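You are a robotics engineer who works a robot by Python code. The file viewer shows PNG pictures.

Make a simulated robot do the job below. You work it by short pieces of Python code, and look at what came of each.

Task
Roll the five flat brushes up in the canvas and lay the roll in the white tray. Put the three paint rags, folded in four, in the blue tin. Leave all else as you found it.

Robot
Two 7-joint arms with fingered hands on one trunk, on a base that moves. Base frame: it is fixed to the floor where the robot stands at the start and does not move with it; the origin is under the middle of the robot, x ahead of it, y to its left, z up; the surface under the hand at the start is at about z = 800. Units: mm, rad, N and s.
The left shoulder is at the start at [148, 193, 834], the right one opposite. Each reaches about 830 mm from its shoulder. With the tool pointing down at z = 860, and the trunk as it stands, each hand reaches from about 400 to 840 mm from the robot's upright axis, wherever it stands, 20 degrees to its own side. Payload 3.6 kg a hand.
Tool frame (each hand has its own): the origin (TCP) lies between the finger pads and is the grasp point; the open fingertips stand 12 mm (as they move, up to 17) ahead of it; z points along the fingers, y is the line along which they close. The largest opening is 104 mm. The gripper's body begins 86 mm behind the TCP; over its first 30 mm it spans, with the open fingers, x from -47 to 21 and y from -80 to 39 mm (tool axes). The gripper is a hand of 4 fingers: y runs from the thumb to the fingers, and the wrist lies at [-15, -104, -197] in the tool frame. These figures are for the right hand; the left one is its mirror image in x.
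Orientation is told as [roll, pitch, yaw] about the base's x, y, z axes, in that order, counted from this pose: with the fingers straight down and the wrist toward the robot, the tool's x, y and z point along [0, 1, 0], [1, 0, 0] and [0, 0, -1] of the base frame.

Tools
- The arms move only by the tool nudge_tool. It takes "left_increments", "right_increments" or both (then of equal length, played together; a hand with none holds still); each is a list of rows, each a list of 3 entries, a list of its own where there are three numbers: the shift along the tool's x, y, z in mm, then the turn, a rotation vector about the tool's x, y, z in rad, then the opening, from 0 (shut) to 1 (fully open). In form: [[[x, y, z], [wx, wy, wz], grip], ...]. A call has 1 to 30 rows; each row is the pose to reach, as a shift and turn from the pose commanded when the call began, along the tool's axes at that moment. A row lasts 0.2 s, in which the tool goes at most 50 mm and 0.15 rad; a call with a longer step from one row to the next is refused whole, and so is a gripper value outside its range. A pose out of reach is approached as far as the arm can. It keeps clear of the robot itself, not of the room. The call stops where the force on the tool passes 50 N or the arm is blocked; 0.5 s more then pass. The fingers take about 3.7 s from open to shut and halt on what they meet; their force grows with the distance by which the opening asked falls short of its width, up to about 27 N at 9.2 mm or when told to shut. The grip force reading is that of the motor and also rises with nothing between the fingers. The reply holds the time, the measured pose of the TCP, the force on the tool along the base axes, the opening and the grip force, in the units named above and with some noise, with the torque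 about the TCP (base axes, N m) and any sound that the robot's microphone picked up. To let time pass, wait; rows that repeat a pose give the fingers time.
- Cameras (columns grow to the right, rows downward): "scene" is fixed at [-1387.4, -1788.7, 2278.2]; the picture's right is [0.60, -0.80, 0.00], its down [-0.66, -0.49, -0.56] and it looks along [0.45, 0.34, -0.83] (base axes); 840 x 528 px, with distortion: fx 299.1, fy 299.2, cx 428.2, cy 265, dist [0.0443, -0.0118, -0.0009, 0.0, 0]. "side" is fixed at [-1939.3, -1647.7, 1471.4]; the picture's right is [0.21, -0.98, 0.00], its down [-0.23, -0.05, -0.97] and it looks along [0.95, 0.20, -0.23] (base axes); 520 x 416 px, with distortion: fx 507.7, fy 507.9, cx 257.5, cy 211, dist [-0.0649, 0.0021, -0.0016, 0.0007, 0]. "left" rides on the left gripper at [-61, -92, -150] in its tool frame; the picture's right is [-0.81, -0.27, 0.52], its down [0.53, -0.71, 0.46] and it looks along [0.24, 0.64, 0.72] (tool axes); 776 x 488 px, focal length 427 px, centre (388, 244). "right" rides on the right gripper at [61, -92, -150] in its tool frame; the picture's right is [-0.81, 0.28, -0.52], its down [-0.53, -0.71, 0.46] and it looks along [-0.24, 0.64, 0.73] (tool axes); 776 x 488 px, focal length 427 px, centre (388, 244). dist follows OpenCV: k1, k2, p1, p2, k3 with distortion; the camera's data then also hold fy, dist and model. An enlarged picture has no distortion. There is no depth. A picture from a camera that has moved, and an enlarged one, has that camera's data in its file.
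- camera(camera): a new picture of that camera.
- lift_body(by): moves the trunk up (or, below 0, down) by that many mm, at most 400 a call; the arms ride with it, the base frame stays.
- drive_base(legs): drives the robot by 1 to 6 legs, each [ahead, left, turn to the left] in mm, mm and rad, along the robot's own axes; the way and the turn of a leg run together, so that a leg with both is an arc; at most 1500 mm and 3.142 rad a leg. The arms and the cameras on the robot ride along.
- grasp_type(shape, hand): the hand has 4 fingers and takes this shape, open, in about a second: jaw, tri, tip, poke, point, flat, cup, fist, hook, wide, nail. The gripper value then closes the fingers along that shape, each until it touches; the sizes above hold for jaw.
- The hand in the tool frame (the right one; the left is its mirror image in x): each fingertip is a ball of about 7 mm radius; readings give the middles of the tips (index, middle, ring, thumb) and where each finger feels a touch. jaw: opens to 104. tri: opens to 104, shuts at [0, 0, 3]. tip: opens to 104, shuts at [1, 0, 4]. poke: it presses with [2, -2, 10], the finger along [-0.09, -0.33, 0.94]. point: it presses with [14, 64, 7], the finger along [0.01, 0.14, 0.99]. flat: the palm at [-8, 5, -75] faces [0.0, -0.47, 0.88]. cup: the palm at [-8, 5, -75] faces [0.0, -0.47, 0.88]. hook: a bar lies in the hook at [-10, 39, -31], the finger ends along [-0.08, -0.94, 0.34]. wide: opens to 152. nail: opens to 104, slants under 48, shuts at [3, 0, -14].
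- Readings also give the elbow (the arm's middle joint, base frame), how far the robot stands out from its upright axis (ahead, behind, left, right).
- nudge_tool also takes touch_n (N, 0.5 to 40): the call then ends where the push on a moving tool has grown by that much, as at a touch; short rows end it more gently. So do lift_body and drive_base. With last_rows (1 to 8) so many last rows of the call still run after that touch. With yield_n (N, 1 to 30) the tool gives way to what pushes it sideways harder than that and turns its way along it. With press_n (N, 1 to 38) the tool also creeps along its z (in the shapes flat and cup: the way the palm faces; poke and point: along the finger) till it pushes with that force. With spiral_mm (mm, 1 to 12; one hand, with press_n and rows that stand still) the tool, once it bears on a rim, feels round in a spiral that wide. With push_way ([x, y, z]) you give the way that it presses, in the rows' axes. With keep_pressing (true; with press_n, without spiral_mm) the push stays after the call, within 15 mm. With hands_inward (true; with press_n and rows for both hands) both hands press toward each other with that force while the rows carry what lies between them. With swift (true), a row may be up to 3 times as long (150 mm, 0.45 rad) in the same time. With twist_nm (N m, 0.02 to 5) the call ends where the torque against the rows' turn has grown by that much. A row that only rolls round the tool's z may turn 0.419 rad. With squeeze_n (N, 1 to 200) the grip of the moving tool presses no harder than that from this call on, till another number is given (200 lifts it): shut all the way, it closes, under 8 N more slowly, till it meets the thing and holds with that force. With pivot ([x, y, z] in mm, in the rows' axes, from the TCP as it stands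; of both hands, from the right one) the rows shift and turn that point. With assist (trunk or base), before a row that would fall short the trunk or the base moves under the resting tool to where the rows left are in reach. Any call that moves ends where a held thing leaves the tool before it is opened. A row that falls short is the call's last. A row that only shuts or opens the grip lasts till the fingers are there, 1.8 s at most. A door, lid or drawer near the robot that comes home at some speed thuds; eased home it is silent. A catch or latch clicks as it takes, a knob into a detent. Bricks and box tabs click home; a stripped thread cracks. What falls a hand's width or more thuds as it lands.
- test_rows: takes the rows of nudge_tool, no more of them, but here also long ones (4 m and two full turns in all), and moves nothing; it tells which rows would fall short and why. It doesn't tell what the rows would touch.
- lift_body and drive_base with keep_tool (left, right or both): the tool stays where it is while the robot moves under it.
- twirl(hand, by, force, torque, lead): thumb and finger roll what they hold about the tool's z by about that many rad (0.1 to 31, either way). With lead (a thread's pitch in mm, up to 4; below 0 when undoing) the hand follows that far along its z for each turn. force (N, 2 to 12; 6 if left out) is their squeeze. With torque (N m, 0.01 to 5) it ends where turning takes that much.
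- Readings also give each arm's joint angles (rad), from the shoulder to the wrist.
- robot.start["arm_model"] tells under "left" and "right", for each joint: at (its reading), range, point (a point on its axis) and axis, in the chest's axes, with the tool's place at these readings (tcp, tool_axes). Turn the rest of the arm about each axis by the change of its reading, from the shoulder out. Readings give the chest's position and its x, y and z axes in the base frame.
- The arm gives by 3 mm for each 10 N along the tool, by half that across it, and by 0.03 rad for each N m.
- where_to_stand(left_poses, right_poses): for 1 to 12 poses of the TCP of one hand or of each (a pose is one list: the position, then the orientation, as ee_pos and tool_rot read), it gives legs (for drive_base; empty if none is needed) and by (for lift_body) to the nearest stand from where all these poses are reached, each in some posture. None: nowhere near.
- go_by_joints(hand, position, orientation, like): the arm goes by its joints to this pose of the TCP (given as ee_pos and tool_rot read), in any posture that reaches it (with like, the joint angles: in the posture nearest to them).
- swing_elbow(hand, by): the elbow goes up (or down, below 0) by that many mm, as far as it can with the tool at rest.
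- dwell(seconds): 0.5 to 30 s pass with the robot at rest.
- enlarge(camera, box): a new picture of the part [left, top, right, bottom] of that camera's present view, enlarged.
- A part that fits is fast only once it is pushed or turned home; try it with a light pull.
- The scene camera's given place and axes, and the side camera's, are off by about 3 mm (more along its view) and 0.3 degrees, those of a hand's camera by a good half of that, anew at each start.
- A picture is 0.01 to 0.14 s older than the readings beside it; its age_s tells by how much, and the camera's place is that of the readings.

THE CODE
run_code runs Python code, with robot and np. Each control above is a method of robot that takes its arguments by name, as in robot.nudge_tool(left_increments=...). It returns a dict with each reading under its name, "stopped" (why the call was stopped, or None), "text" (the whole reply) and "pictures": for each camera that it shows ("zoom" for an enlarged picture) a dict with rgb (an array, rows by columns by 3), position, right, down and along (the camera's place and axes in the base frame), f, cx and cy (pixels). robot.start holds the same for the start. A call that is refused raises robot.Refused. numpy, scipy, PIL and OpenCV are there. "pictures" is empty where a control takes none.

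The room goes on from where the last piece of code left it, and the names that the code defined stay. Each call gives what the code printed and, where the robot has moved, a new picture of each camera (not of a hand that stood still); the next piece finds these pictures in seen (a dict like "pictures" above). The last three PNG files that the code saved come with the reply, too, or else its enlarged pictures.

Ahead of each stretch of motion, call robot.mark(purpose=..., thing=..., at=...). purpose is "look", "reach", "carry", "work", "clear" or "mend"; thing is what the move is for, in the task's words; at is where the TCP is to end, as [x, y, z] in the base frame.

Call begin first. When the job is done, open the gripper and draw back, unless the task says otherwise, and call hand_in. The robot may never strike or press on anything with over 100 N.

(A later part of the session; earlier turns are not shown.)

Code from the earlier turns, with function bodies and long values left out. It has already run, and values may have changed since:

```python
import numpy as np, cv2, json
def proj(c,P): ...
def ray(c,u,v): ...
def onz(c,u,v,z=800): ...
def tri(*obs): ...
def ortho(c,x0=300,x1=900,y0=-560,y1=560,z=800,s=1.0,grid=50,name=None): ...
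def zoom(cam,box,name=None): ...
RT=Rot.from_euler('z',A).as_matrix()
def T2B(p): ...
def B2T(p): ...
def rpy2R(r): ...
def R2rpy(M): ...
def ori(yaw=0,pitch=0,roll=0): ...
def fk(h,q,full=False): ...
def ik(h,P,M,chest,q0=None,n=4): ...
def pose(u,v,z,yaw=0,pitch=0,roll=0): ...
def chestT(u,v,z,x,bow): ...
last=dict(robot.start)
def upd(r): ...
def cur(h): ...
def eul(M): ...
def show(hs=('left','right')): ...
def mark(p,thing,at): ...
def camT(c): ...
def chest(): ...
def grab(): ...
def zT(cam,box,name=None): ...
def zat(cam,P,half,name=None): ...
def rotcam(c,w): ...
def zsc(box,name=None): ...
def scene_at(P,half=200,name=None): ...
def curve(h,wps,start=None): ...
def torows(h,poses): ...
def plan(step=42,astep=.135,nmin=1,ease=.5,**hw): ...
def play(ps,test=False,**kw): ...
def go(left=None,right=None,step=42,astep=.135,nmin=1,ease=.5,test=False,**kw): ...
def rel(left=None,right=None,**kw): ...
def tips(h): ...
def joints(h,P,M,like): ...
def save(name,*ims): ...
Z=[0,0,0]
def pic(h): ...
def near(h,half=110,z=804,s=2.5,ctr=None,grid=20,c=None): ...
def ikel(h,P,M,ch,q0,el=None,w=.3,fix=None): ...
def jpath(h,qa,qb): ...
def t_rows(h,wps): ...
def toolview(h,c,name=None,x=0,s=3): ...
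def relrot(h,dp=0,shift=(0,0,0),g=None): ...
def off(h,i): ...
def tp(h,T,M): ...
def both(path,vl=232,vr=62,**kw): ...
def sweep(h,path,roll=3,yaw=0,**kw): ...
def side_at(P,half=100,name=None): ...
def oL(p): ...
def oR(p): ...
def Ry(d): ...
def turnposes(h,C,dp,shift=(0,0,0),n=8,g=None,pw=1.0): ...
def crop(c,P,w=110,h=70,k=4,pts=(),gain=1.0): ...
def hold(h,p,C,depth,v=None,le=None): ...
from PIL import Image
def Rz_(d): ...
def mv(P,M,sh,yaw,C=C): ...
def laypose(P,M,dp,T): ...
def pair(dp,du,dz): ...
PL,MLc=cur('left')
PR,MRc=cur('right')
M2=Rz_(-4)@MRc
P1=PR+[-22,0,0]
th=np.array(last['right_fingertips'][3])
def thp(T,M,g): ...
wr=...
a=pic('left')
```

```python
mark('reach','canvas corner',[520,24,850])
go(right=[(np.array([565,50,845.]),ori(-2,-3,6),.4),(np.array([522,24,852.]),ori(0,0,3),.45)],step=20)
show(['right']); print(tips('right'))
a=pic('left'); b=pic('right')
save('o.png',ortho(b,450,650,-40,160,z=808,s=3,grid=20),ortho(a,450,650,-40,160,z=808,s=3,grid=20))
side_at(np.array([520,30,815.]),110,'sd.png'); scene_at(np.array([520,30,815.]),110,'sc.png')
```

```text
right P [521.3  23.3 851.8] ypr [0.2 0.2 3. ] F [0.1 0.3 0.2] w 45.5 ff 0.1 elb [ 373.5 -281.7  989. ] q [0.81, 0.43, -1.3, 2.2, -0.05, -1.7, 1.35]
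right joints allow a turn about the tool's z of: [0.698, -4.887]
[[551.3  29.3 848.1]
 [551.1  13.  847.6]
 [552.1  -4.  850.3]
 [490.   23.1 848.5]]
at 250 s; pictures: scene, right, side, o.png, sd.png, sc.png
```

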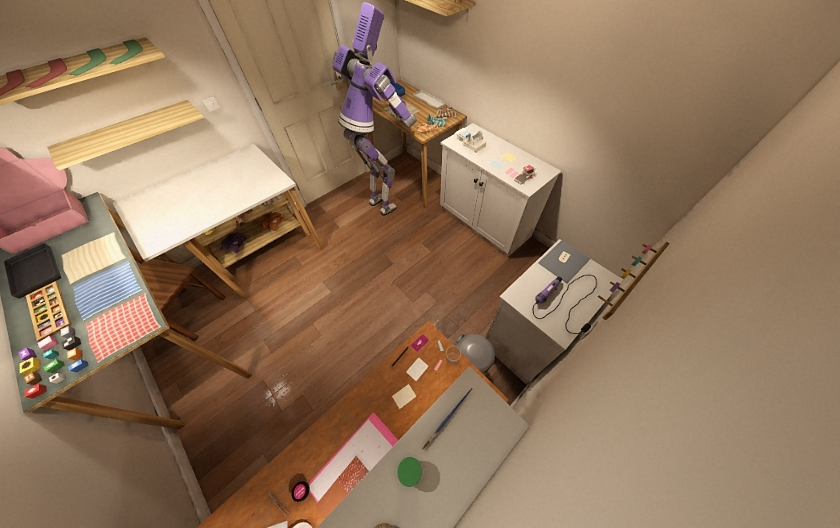

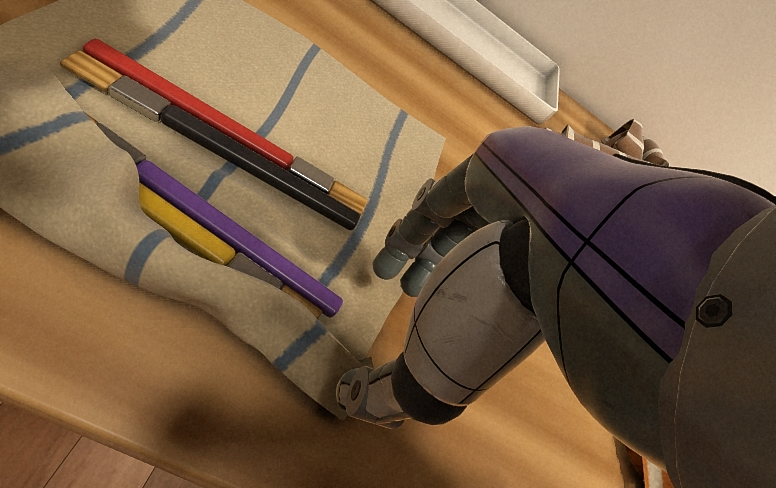

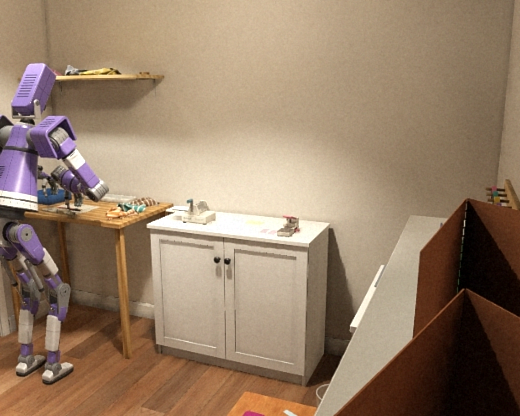

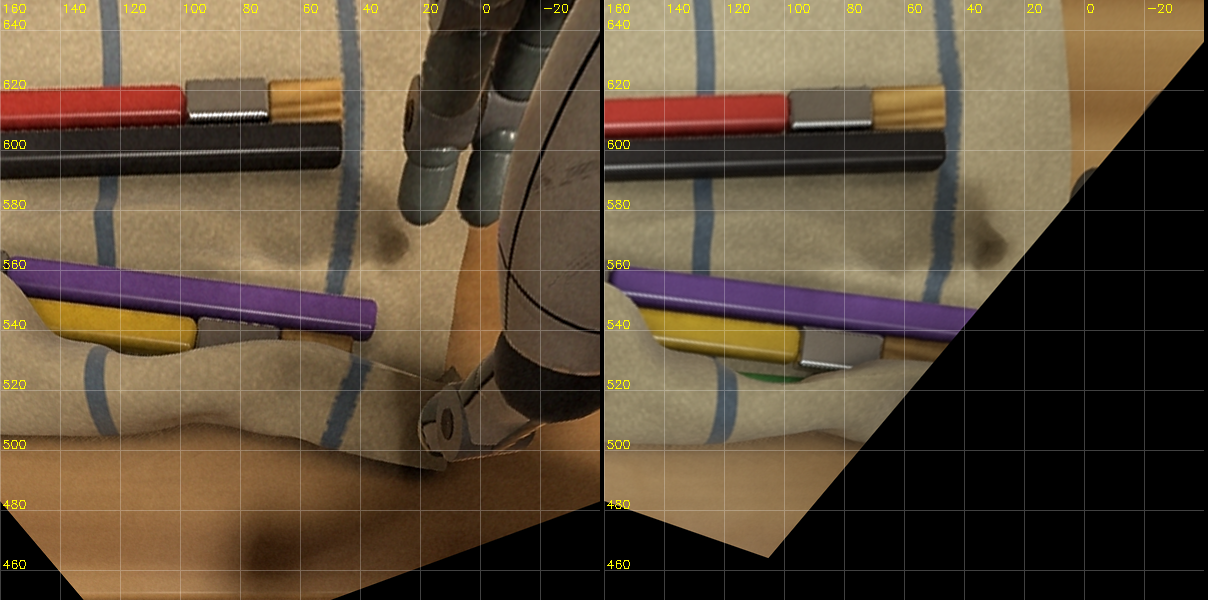

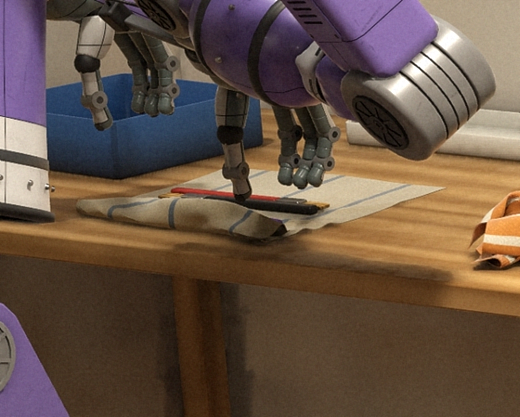

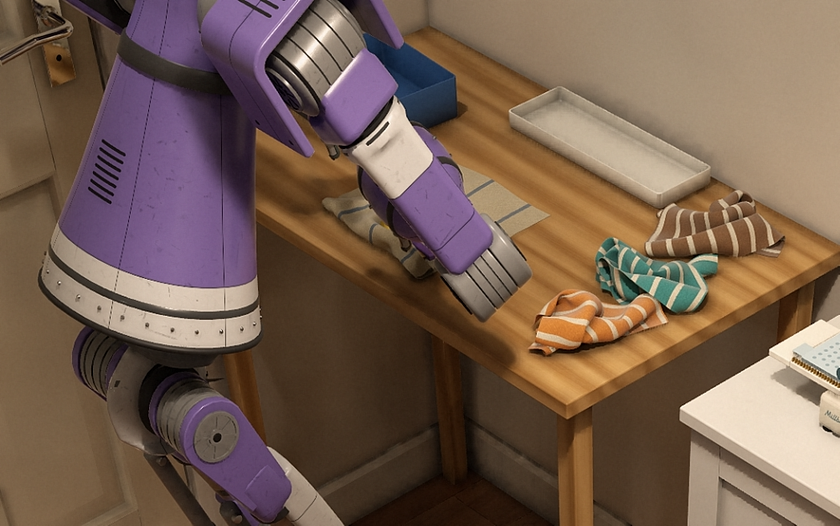

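```python
M=ori(-18,0,4)
mark('reach','canvas corner',[503,24,813])
go(right=[(np.array([514,21,832.]),M,.4),(np.array([513,20.6,813.3]),M,.4)],step=14)
print(last['right_force'])
go(right=[(np.array([503,24,813.3]),M,0.)],nmin=7,squeeze_n=16)
rel(right=[(Z,0)])
show(['right']); print(tips('right'))
```

```text
[0.6, 0.4, 0.4]
right P [503.3  24.9 813.3] ypr [-18.    0.4   4. ] F [0.5 0.1 0.3] w 7.1 ff 16.4 elb [ 344.7 -252.4  966. ] q [0.7, 0.33, -1.33, 2.07, -0.23, -1.81, 1.61]
left_mean force: [-0.04, -0.25, 0.0] | right_mean force: [0.44, 0.04, 0.24] | right joints allow a turn about the tool's z of: [0.524, -1.92]
[[516.1  28.7 809.6]
 [506.3  12.  810.7]
 [499.9  -2.5 811.5]
 [501.9  27.6 814. ]]
at 254 s; pictures: scene, right, side
```

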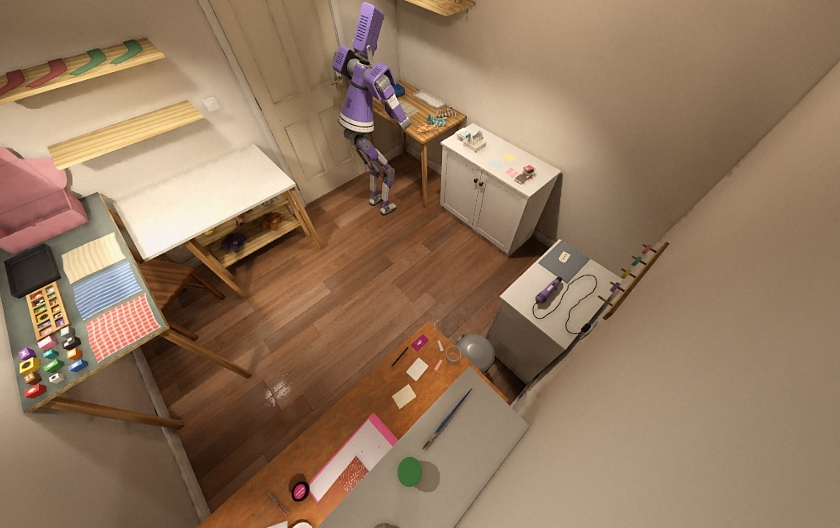

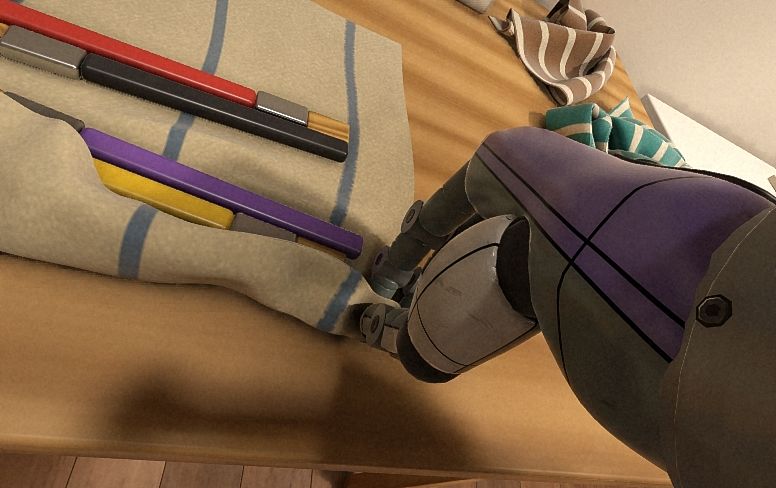

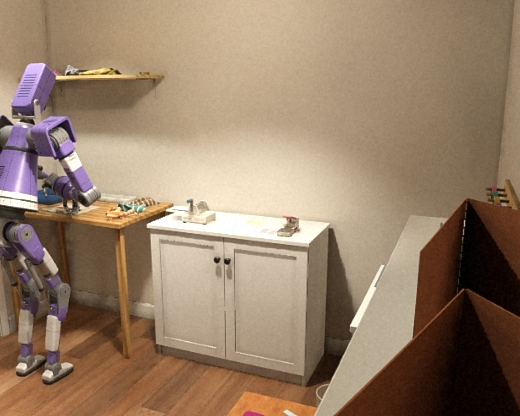

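```python
mark('work','canvas flap over the brushes',[556,18,822])
go(right=[(np.array([510,22,826.]),ori(-14,3,4),0.),(np.array([532,19,831.]),ori(-8,10,4),0.),(np.array([556,17,824.]),ori(-3,18,4),0.)],step=10)
show(['right']); print(tips('right'))
a=pic('left'); b=pic('right')
save('o.png',ortho(a,470,760,-20,280,z=808,s=2,grid=20),ortho(b,470,760,-20,280,z=808,s=2,grid=20))
```

```text
right P [556.   16.2 824.9] ypr [-3.4 17.7  4. ] F [-0.3  0.1  0.2] w 2.8 ff 16.1 elb [ 395.8 -270.5  998. ] q [0.87, 0.38, -1.1, 1.94, 0.36, -1.64, 1.25]
right joints allow a turn about the tool's z of: [0.524, -3.84]
[[565.2  22.4 817.6]
 [559.7   4.6 819.8]
 [557.2 -11.2 822.2]
 [554.2  18.5 826.2]]
at 256 s; pictures: scene, right, side, o.png
```

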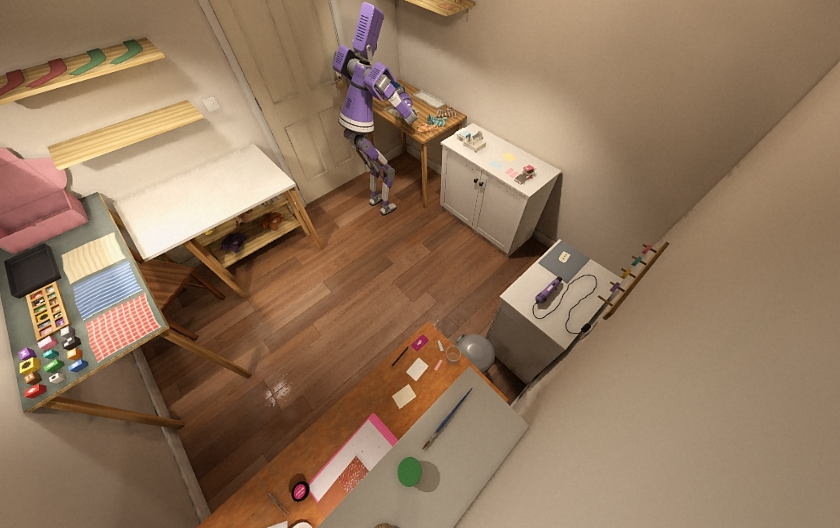

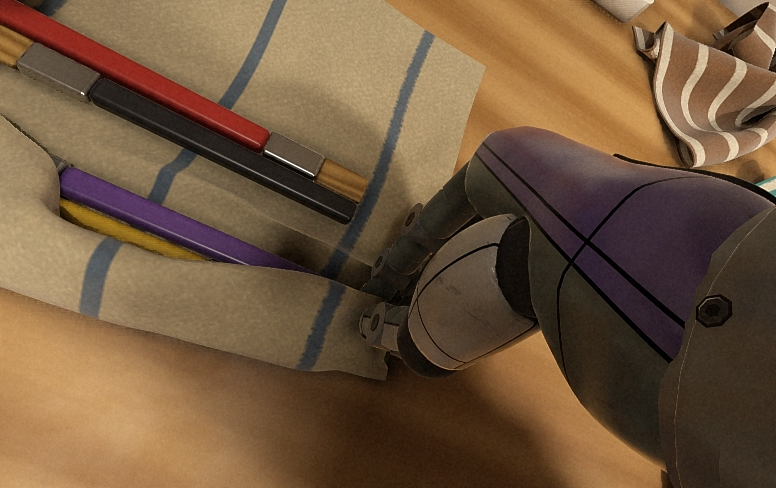

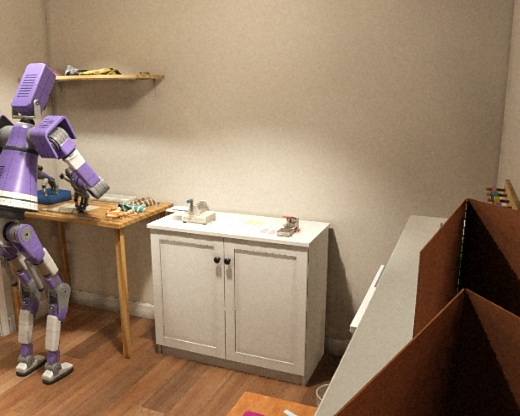

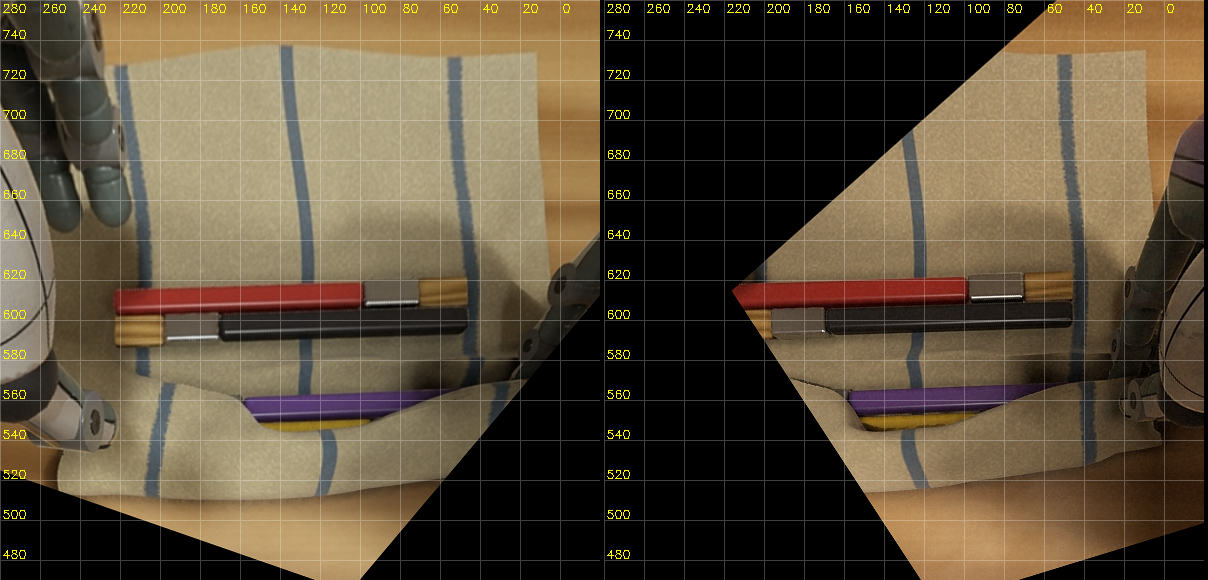

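```python
PR,MRc=cur('right')
mark('clear','canvas flap',PR+[4,-4,25])
go(right=[(PR+[0,0,-3],MRc,.12),(PR+[3,-2,0],MRc,.3)],nmin=4)
PL,MLc=cur('left')
mark('reach','far edge of the canvas',[690,60,814])
ML_=ori(0,0,-3); MR_=ori(0,0,3)
go(left=[(np.array([600,214,885.]),ori(0,0,-6),.55),(np.array([670,216,850.]),ML_,.55),(np.array([686,216,817.]),ML_,.55)],
   right=[(np.array([570,14,858.]),ori(-2,12,4),.4),(np.array([665,52,850.]),MR_,.55),(np.array([690,60,817.]),MR_,.55)],step=28)
r=rel(left=[(Z,.55)]*2,right=[(Z,.55)]*2,press_n=5)
show(['left','right']); print(tips('left')); print(tips('right'))
```

```text
left P [686.2 216.3 813.3] ypr [-0.1 -0.3 -3.1] F [ 0.4 -0.2  0. ] w 54.7 ff 0.0 elb [ 396.  438. 1115.] q [1.22, 0.92, -1.44, 1.77, 0.43, -0.87, 1.25]
right P [690.1  60.4 812.9] ypr [0.2 0.1 3.1] F [0.  0.5 0.5] w 55.6 ff 0.1 elb [ 437.4 -214.2 1013. ] q [1.02, 0.2, -1.16, 1.51, 0.13, -1.3, 1.17]
left_mean force: [0.09, -0.33, 0.25] | right_mean force: [0.2, 0.29, 0.31] | left joints allow a turn about the tool's z of: [0.524, -2.793] | right joints allow a turn about the tool's z of: [1.396, -2.094]
[[721.  210.2 809.7]
 [720.9 226.6 808.9]
 [722.2 244.3 812.1]
 [650.1 215.9 810. ]]
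[[726.1  67.6 809.1]
 [726.2  50.4 808.3]
 [725.4  32.4 811.4]
 [654.6  60.8 810. ]]
at 261 s; pictures: scene, right, left, side
```

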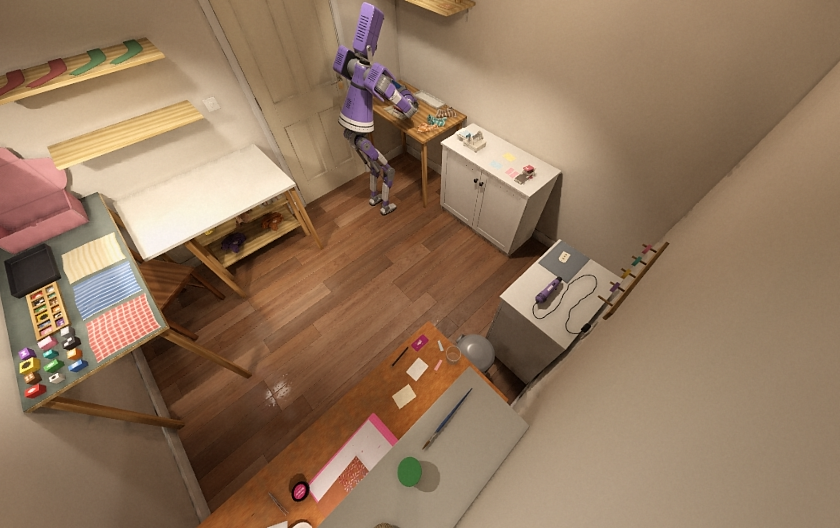

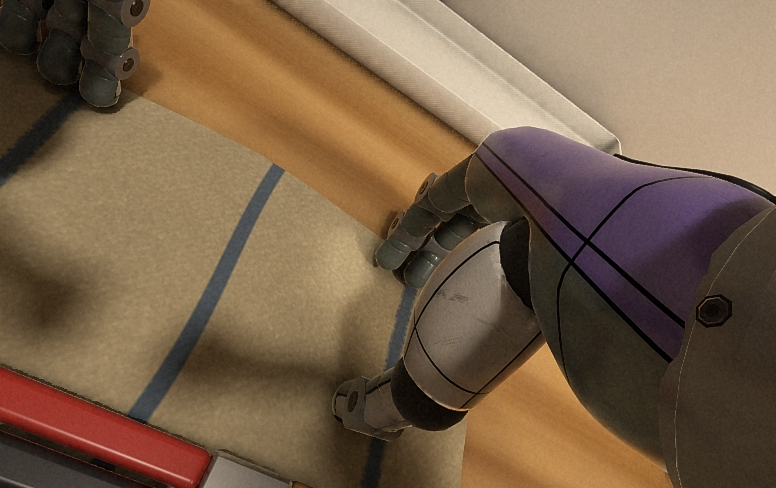

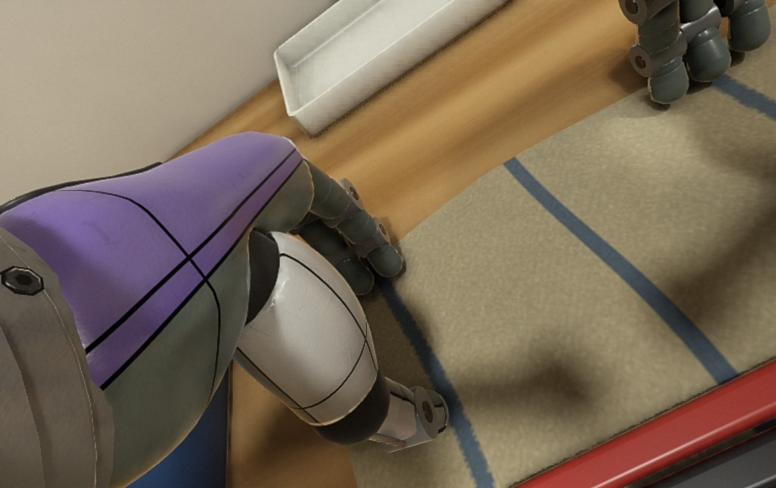

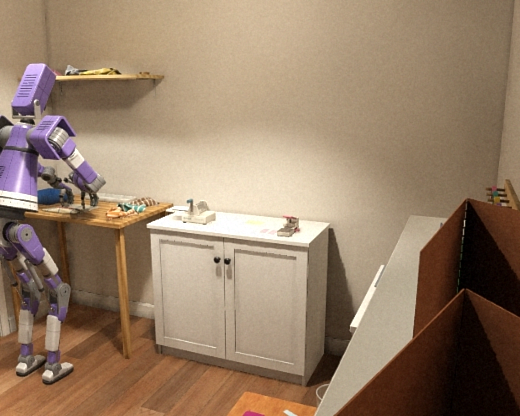

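```python
r=rel(left=[(Z,.55)]*5,right=[(Z,.55)]*5,press_n=6)
show(['left','right']); print(tips('left')); print(tips('right'))
```

```text
left P [686.9 215.7 812.1] ypr [-0.1 -0.7 -3. ] F [-0.6  1.3  7.6] w 56.4 ff 0.0 elb [ 396.2  437.  1114. ] q [1.21, 0.92, -1.44, 1.77, 0.42, -0.87, 1.25]
right P [690.5  61.  812.6] ypr [ 0.2 -0.5  3.1] F [ 0.3 -0.2  7. ] w 58.4 ff 0.0 elb [ 436.2 -213.3 1013. ] q [1.02, 0.2, -1.16, 1.51, 0.12, -1.3, 1.18]
left_mean force: [-0.18, 0.6, 5.1] | right_mean force: [0.17, -0.36, 5.11] | left joints allow a turn about the tool's z of: [0.524, -2.793] | right joints allow a turn about the tool's z of: [1.396, -2.094]
[[721.7 209.5 808.7]
 [721.7 226.  808. ]
 [722.9 243.7 811.2]
 [649.3 215.4 809.1]]
[[726.5  68.2 809.2]
 [725.5  50.6 807.9]
 [725.9  33.  811.5]
 [654.1  61.2 810.2]]
at 263 s; pictures: scene, side
```

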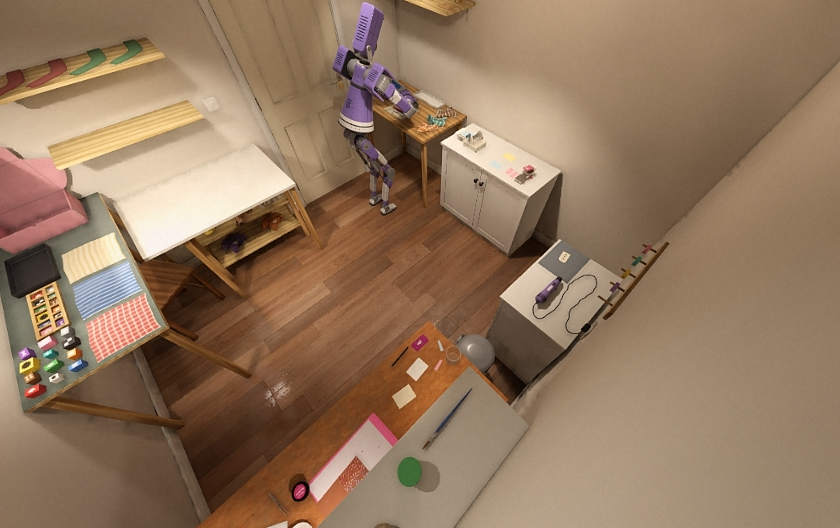

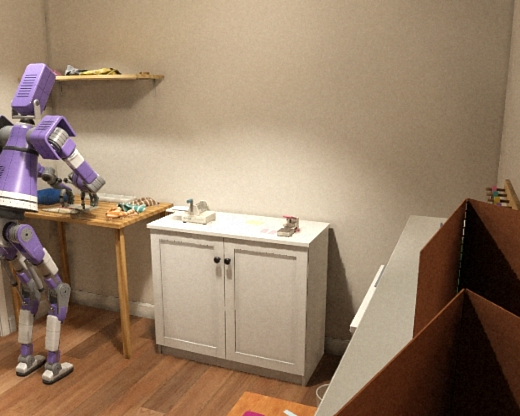

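```python
print(last['text'][:1400])
for h in ('left','right'):
    F=B2T(np.array(last[h+'_force'])) if False else RT.T@np.array(last[h+'_force']); T=RT.T@np.array(last[h+'_torque'])
    print(h,F,T,'contact offset u,v mm',-T[1]/F[2]*1000,T[0]/F[2]*1000)
print(RT)
```

```text
clock: 262.6
left_ee_pos: [714.4, 89.2, 812.1]
left_tool_rot: [-0.052, -0.012, -0.181]
left_force: [-0.4, 1.4, 7.6]
left_mean force: [-0.18, 0.6, 5.1]
left_torque: [0.12, 0.04, -0.01]
left_width: 56.4
left_finger_force: 0.0
left_shape: jaw
left_fingertips: [[-5.9, 34.8, 4.1], [10.6, 34.7, 4.0], [28.1, 36.0, -0.1], [-0.2, -37.6, 2.6]]
left_joint angles: [1.211, 0.915, -1.44, 1.768, 0.419, -0.871, 1.25]
left_elbow: [468.0, 359.0, 1114.0]
right_ee_pos: [690.3, -63.6, 812.6]
right_tool_rot: [0.054, -0.009, -0.176]
right_force: [0.3, -0.3, 7.0]
right_mean force: [0.17, -0.36, 5.11]
right_torque: [-0.2, -0.15, -0.07]
right_width: 58.4
right_finger_force: 0.0
right_shape: jaw
right_fingertips: [[6.8, 36.0, 4.1], [-10.8, 34.9, 4.4], [-28.2, 35.2, -0.1], [0.2, -36.5, 2.1]]
right_joint angles: [1.019, 0.197, -1.162, 1.51, 0.117, -1.297, 1.175]
right_elbow: [391.0, -288.0, 1013.0]
left joints allow a turn about the tool's z of: [0.524, -2.793]
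right joints allow a turn about the tool's z of: [1.396, -2.094]
trunk travel left (down, up): [-475.0, 61.0]
robot x, y, heading: [187.6, -18.8, -0.178]
stands out: [570.0, 260.0, 490.0, 300.0]
chest position: [211.8, -24.7, 1255.5]
chest axes: [[0.9268, -0.1655, -0.3372], [0.1758, 0.9844, 0.0001], [0.3319, -0.0594, 0.9414]]
left [-0.6  1.3  7.6] [ 0.1  0.1 -0. ] contact offset u,v mm -8.004907437187336 14.592113183887053
right [ 0.3 -0.2  7. ] [-0.2 -0.2 -0.1] contact offset u,v mm 26.197495514769003 -24.27347179196438
[[ 1.   0.2  0. ]
 [-0.2  1.  -0. ]
 [-0.   0.   1. ]]
at 263 s; pictures: none, as the robot has not moved
```

```python
mark('work','far edge of the canvas',cur('right')[0])
r=rel(left=[(Z,0)]*2,right=[(Z,0)]*2,press_n=6,squeeze_n=20)
show(['left','right']); print(tips('left')); print(tips('right'))
```

```text
left P [686.5 215.2 812.7] ypr [-0.2 -0.5 -3.2] F [-0.3 -1.2  4.9] w 0.0 ff 20.1 elb [ 396.2  437.  1114. ] q [1.21, 0.92, -1.44, 1.77, 0.43, -0.87, 1.25]
right P [690.   61.8 812.3] ypr [0.3 0.  3.3] F [-0.5  2.   5.1] w 0.0 ff 19.9 elb [ 437.2 -213.2 1013. ] q [1.02, 0.2, -1.16, 1.51, 0.13, -1.3, 1.17]
left_mean force: [-0.43, -0.87, 5.53] | right_mean force: [-0.22, 1.11, 4.95] | left joints allow a turn about the tool's z of: [0.524, -2.793] | right joints allow a turn about the tool's z of: [1.396, -2.094]
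[[689.6 208.3 809.6]
 [687.3 226.  807.8]
 [687.6 242.8 810.2]
 [677.4 215.  808.7]]
[[690.7  69.  809.3]
 [692.6  51.4 807.7]
 [689.4  33.2 811.2]
 [682.   61.3 809.4]]
at 266 s; pictures: scene, right, left, side
```

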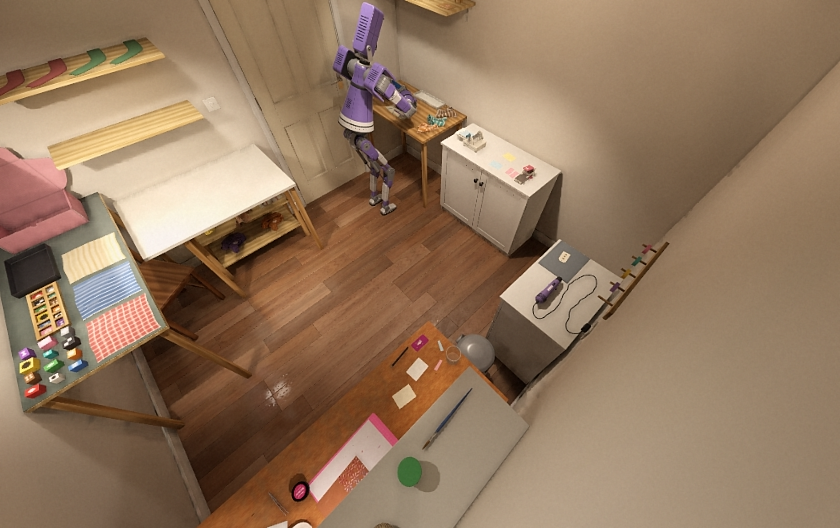

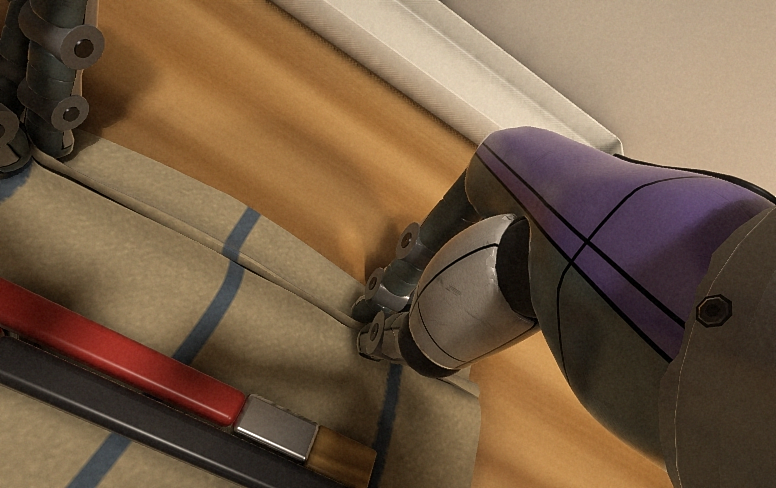

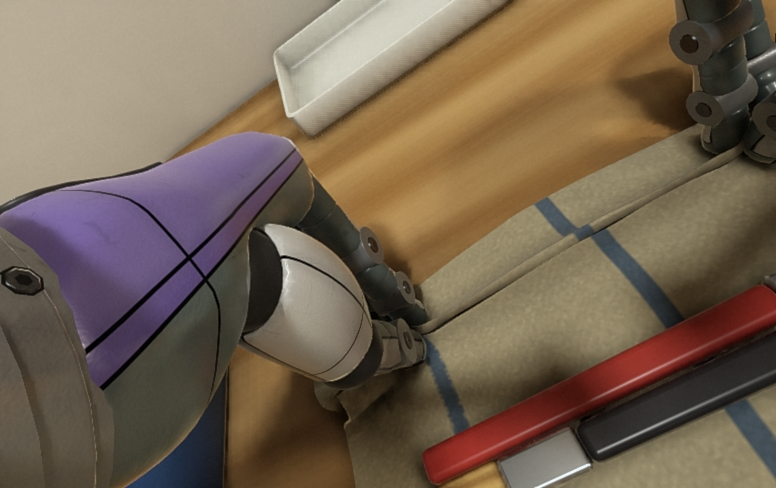

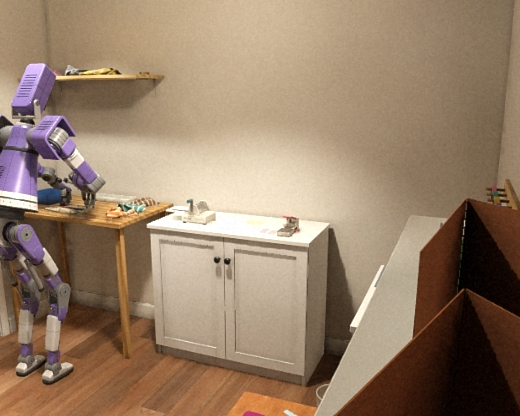

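```python
mark('work','far edge of the canvas',cur('right')[0]+[0,0,22])
rows=[([0,0,z],0) for z in (3,7,12,17,22)]
r=rel(left=rows,right=rows)
show(['left','right']); print(tips('left')); print(tips('right'))
```

```text
left P [686.2 215.9 832.6] ypr [-0.1 -0.4 -3.1] F [-0.3 -1.9  0.2] w 0.0 ff 20.5 elb [ 395.1  442.9 1123. ] q [1.24, 0.94, -1.42, 1.82, 0.47, -0.91, 1.23]
right P [690.2  61.6 831.8] ypr [0.2 0.  3.2] F [0.4 1.9 0.1] w 0.0 ff 19.7 elb [ 440.5 -214.6 1017. ] q [1.03, 0.2, -1.14, 1.56, 0.15, -1.36, 1.15]
left joints allow a turn about the tool's z of: [0.524, -2.618] | right joints allow a turn about the tool's z of: [1.571, -2.094]
[[687.8 208.5 829.2]
 [687.1 226.8 827.7]
 [687.3 243.5 830.1]
 [678.5 215.8 829.5]]
[[691.   68.7 828.8]
 [692.7  49.  827.1]
 [689.6  33.  830.8]
 [682.2  61.  828.9]]
at 268 s; pictures: scene, right, left, side
```

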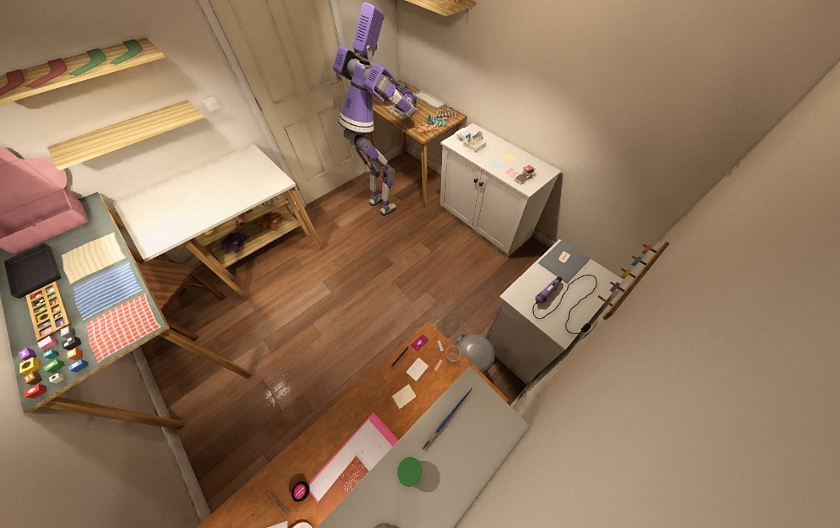

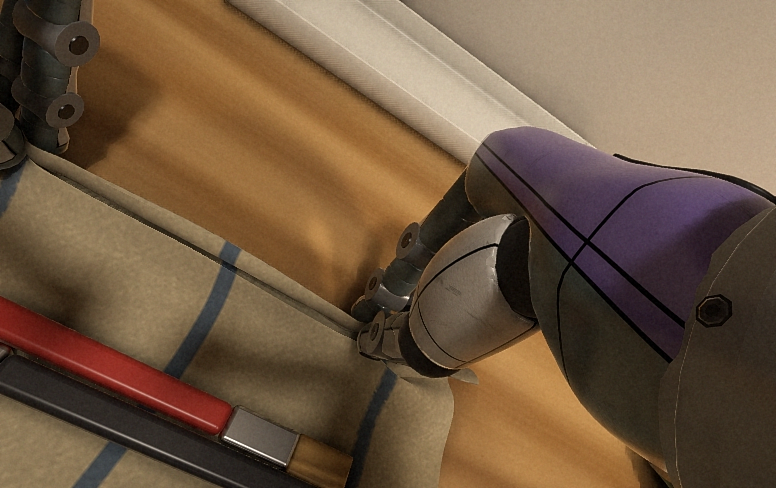

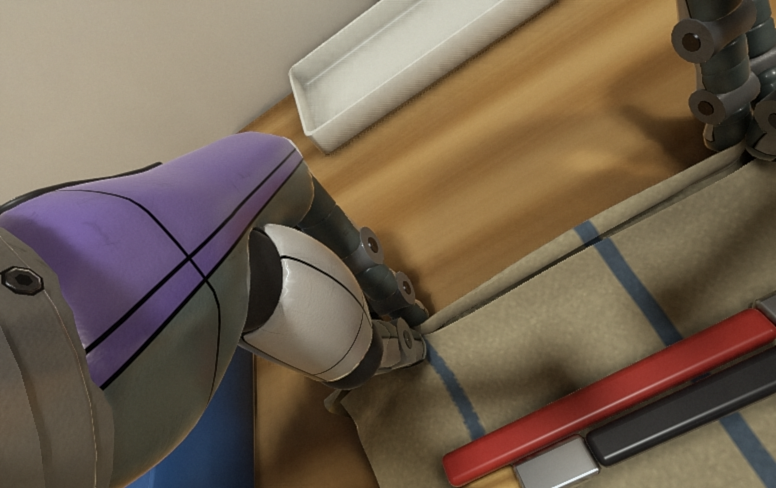

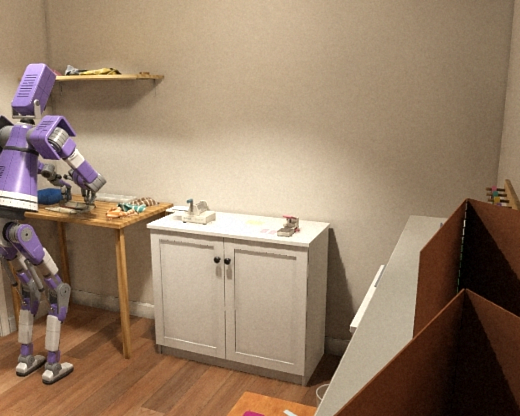

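```python
def arc(pts,vl=213.5,vr=63.5,le=3,g=0.,**kw):
    return go([(np.array([p[0]-1.5,vl,p[1]],float),ori(0,p[2],-le),g) for p in pts],[(np.array([p[0]+1.5,vr,p[1]],float),ori(0,p[2],le),g) for p in pts],**kw)
mark('work','canvas over the brushes',[600,63,884])
arc([(675,852,-2),(645,874,-6),(600,884,-12)],step=13)
show(['left','right'])
side_at(np.array([590,130,830.]),200,'sd.png')
```

```text
left P [598.6 212.9 884. ] ypr [  0. -12.  -3.] F [ 0.4 -0.4  0. ] w 0.0 ff 19.7 elb [ 327.7  483.5 1140. ] q [1.03, 1.18, -1.38, 2.3, 0.01, -1.07, 1.52]
right P [601.3  63.1 883.8] ypr [  0.2 -11.9   2.7] F [1.2 0.3 0.4] w 0.0 ff 19.9 elb [ 404.4 -239.5  995. ] q [0.91, 0.29, -1.28, 2.02, -0.18, -1.63, 1.3]
left joints allow a turn about the tool's z of: [0.873, -1.571] | right joints allow a turn about the tool's z of: [1.047, -4.712]
at 271 s; pictures: scene, right, left, side, sd.png
```

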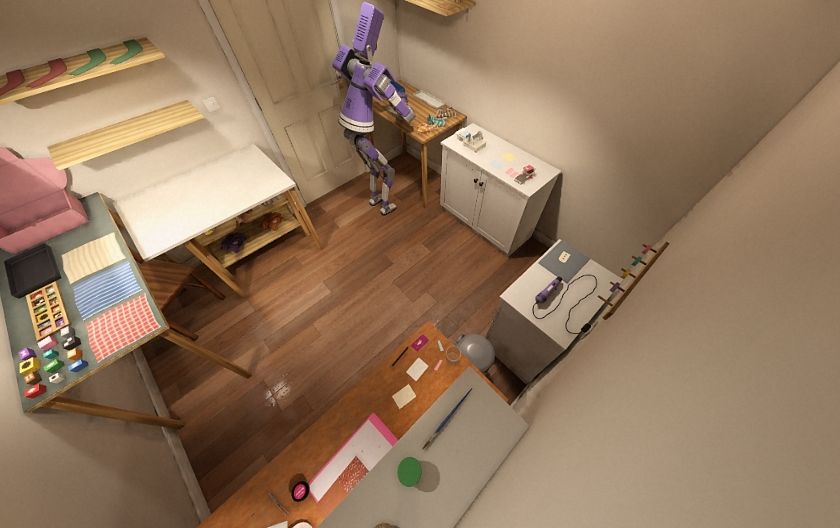

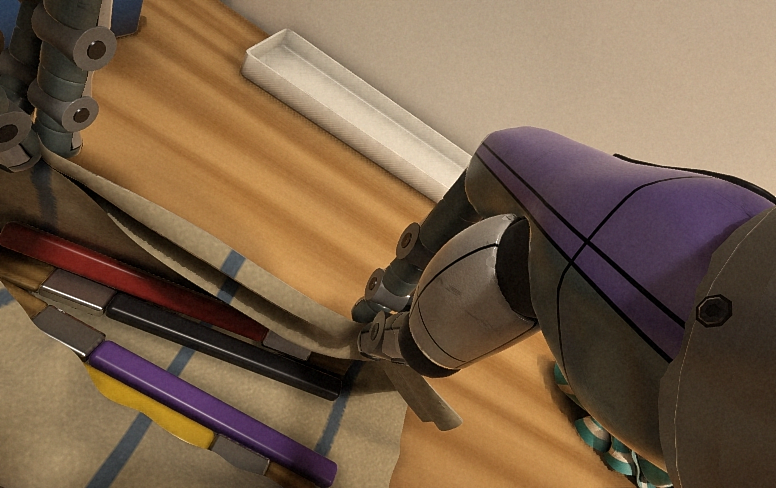

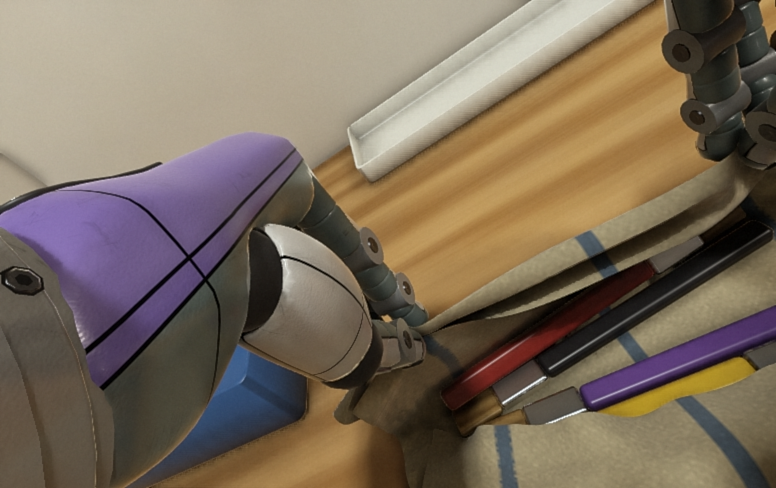

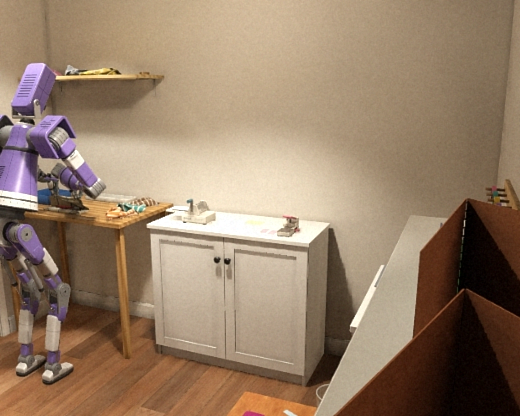

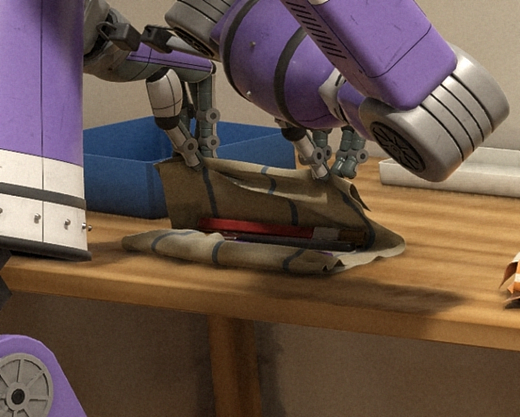

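```python
a=pic('left'); b=pic('right')
save('o.png',ortho(a,500,700,-20,280,z=808,s=2.5,grid=20),ortho(b,500,700,-20,280,z=808,s=2.5,grid=20))
side_at(np.array([610,60,840.]),110,'sd.png'); scene_at(np.array([610,100,830.]),160,'sc.png')
```

```text
at 271 s; pictures: o.png, sd.png, sc.png
```

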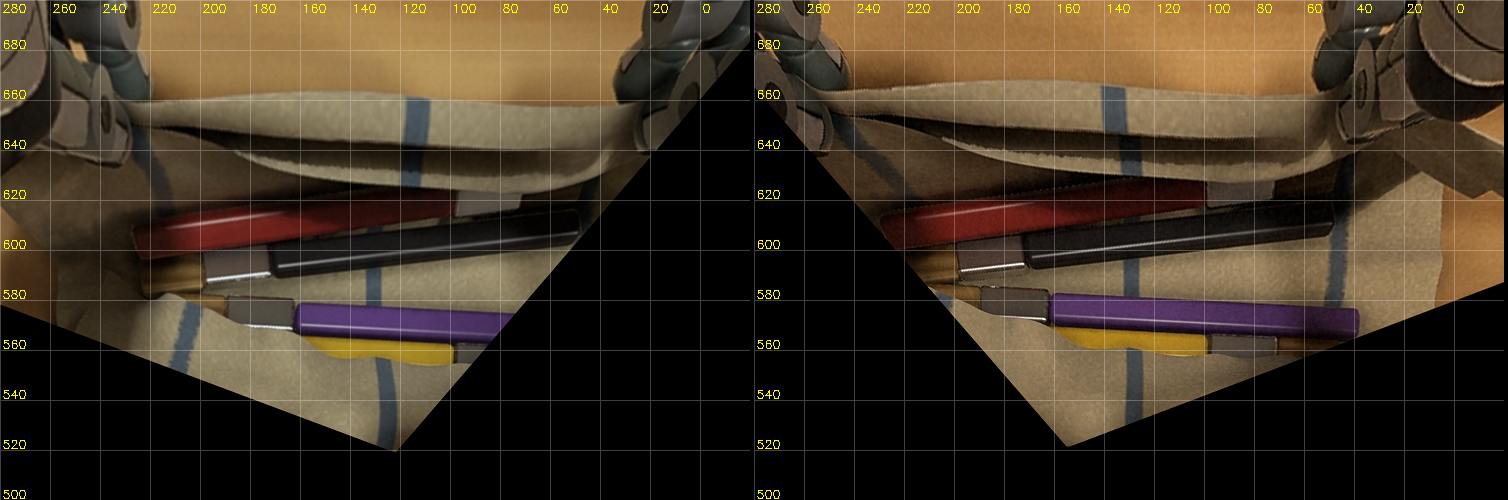

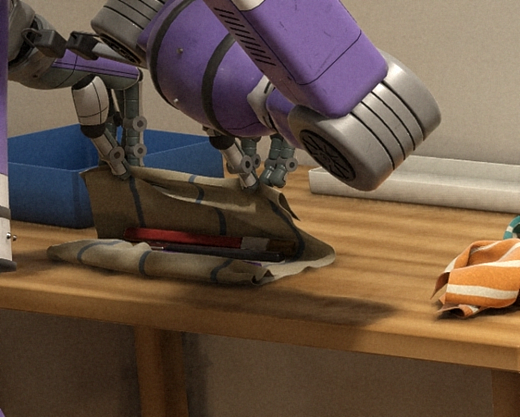

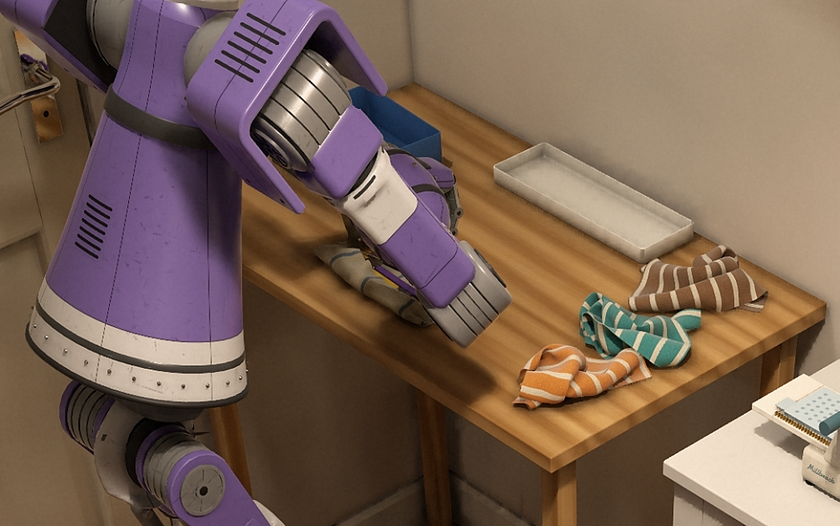

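```python
mark('work','canvas over the brushes',[548,66,893])
go([(np.array([585,212.5,882.]),ori(0,-15,-3),0.),(np.array([566,212,874.]),ori(0,-18,-3),0.)],
   [(np.array([578,64.5,899.]),ori(0,-15,3),0.),(np.array([548,66.5,895.]),ori(0,-18,3),0.)],step=10)
show(['left','right'])
side_at(np.array([580,130,830.]),160,'sd.png')
```

```text
left P [566.7 212.4 873.5] ypr [ -0.1 -17.8  -2.9] F [-0.1 -0.2 -0.4] w 0.0 ff 19.9 elb [ 307.6  488.  1135. ] q [0.91, 1.21, -1.46, 2.36, -0.31, -1.11, 1.69]
right P [547.7  66.6 895.1] ypr [ -0.3 -18.    3.3] F [1.3 0.1 0.1] w 0.0 ff 19.9 elb [ 386.3 -240.7  983. ] q [0.85, 0.29, -1.44, 2.16, -0.41, -1.75, 1.38]
left joints allow a turn about the tool's z of: [0.873, -0.698] | right joints allow a turn about the tool's z of: [0.873, -2.094]
at 273 s; pictures: scene, right, left, side, sd.png
```

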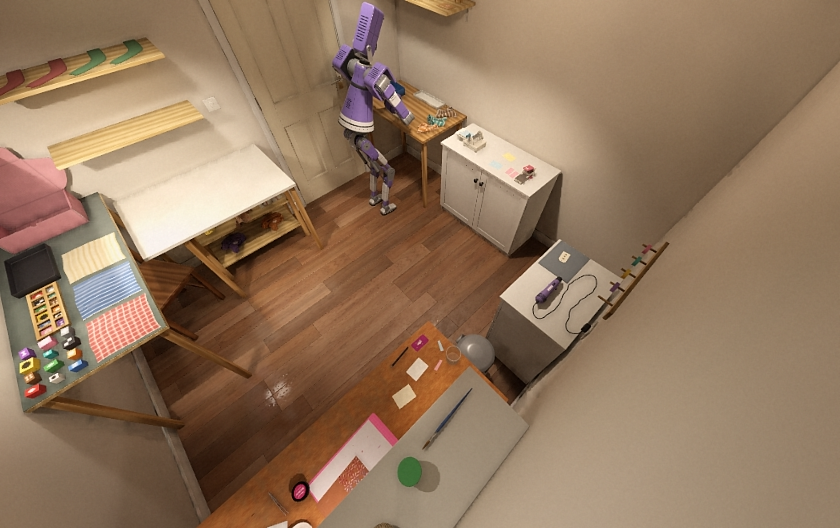

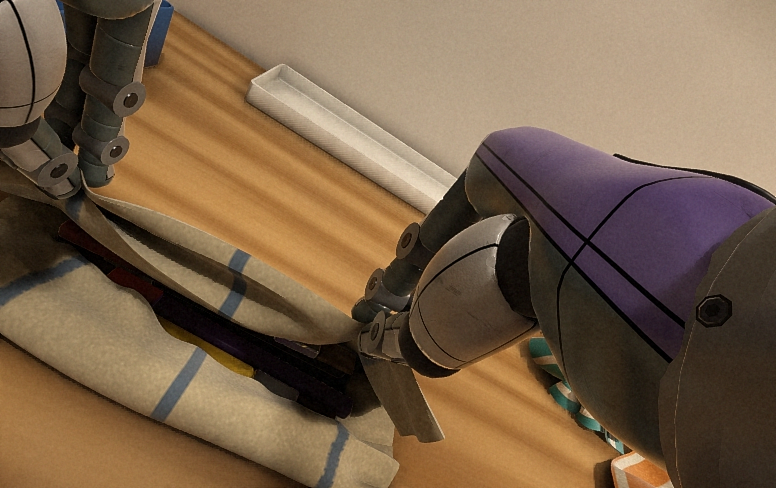

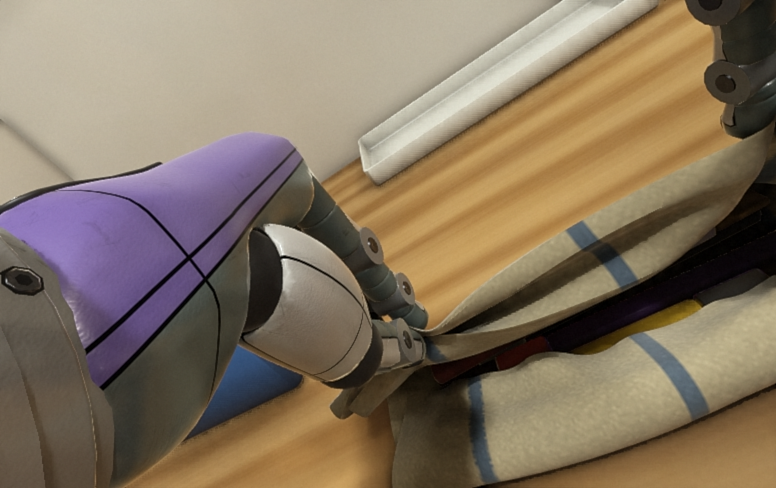

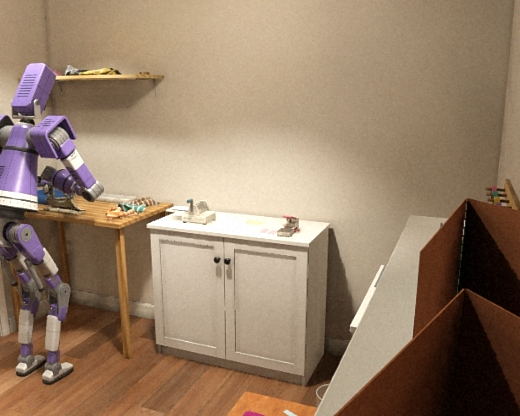

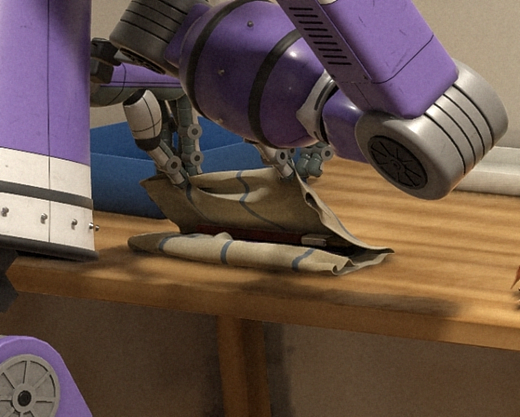

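```python
a=pic('left'); b=pic('right')
def gam(c,g=2.0):
    d=dict(c); d['rgb']=(255*(c['rgb']/255.)**(1/g)).astype(np.uint8); return d
save('o.png',ortho(gam(a),480,660,-20,280,z=810,s=2.5,grid=20),ortho(gam(b),480,660,-20,280,z=810,s=2.5,grid=20))
Image.fromarray(crop(b,[565,130,812],w=220,h=140,k=3,gain=2.4)).save('c.png')
```

```text
at 273 s; pictures: o.png, c.png
```

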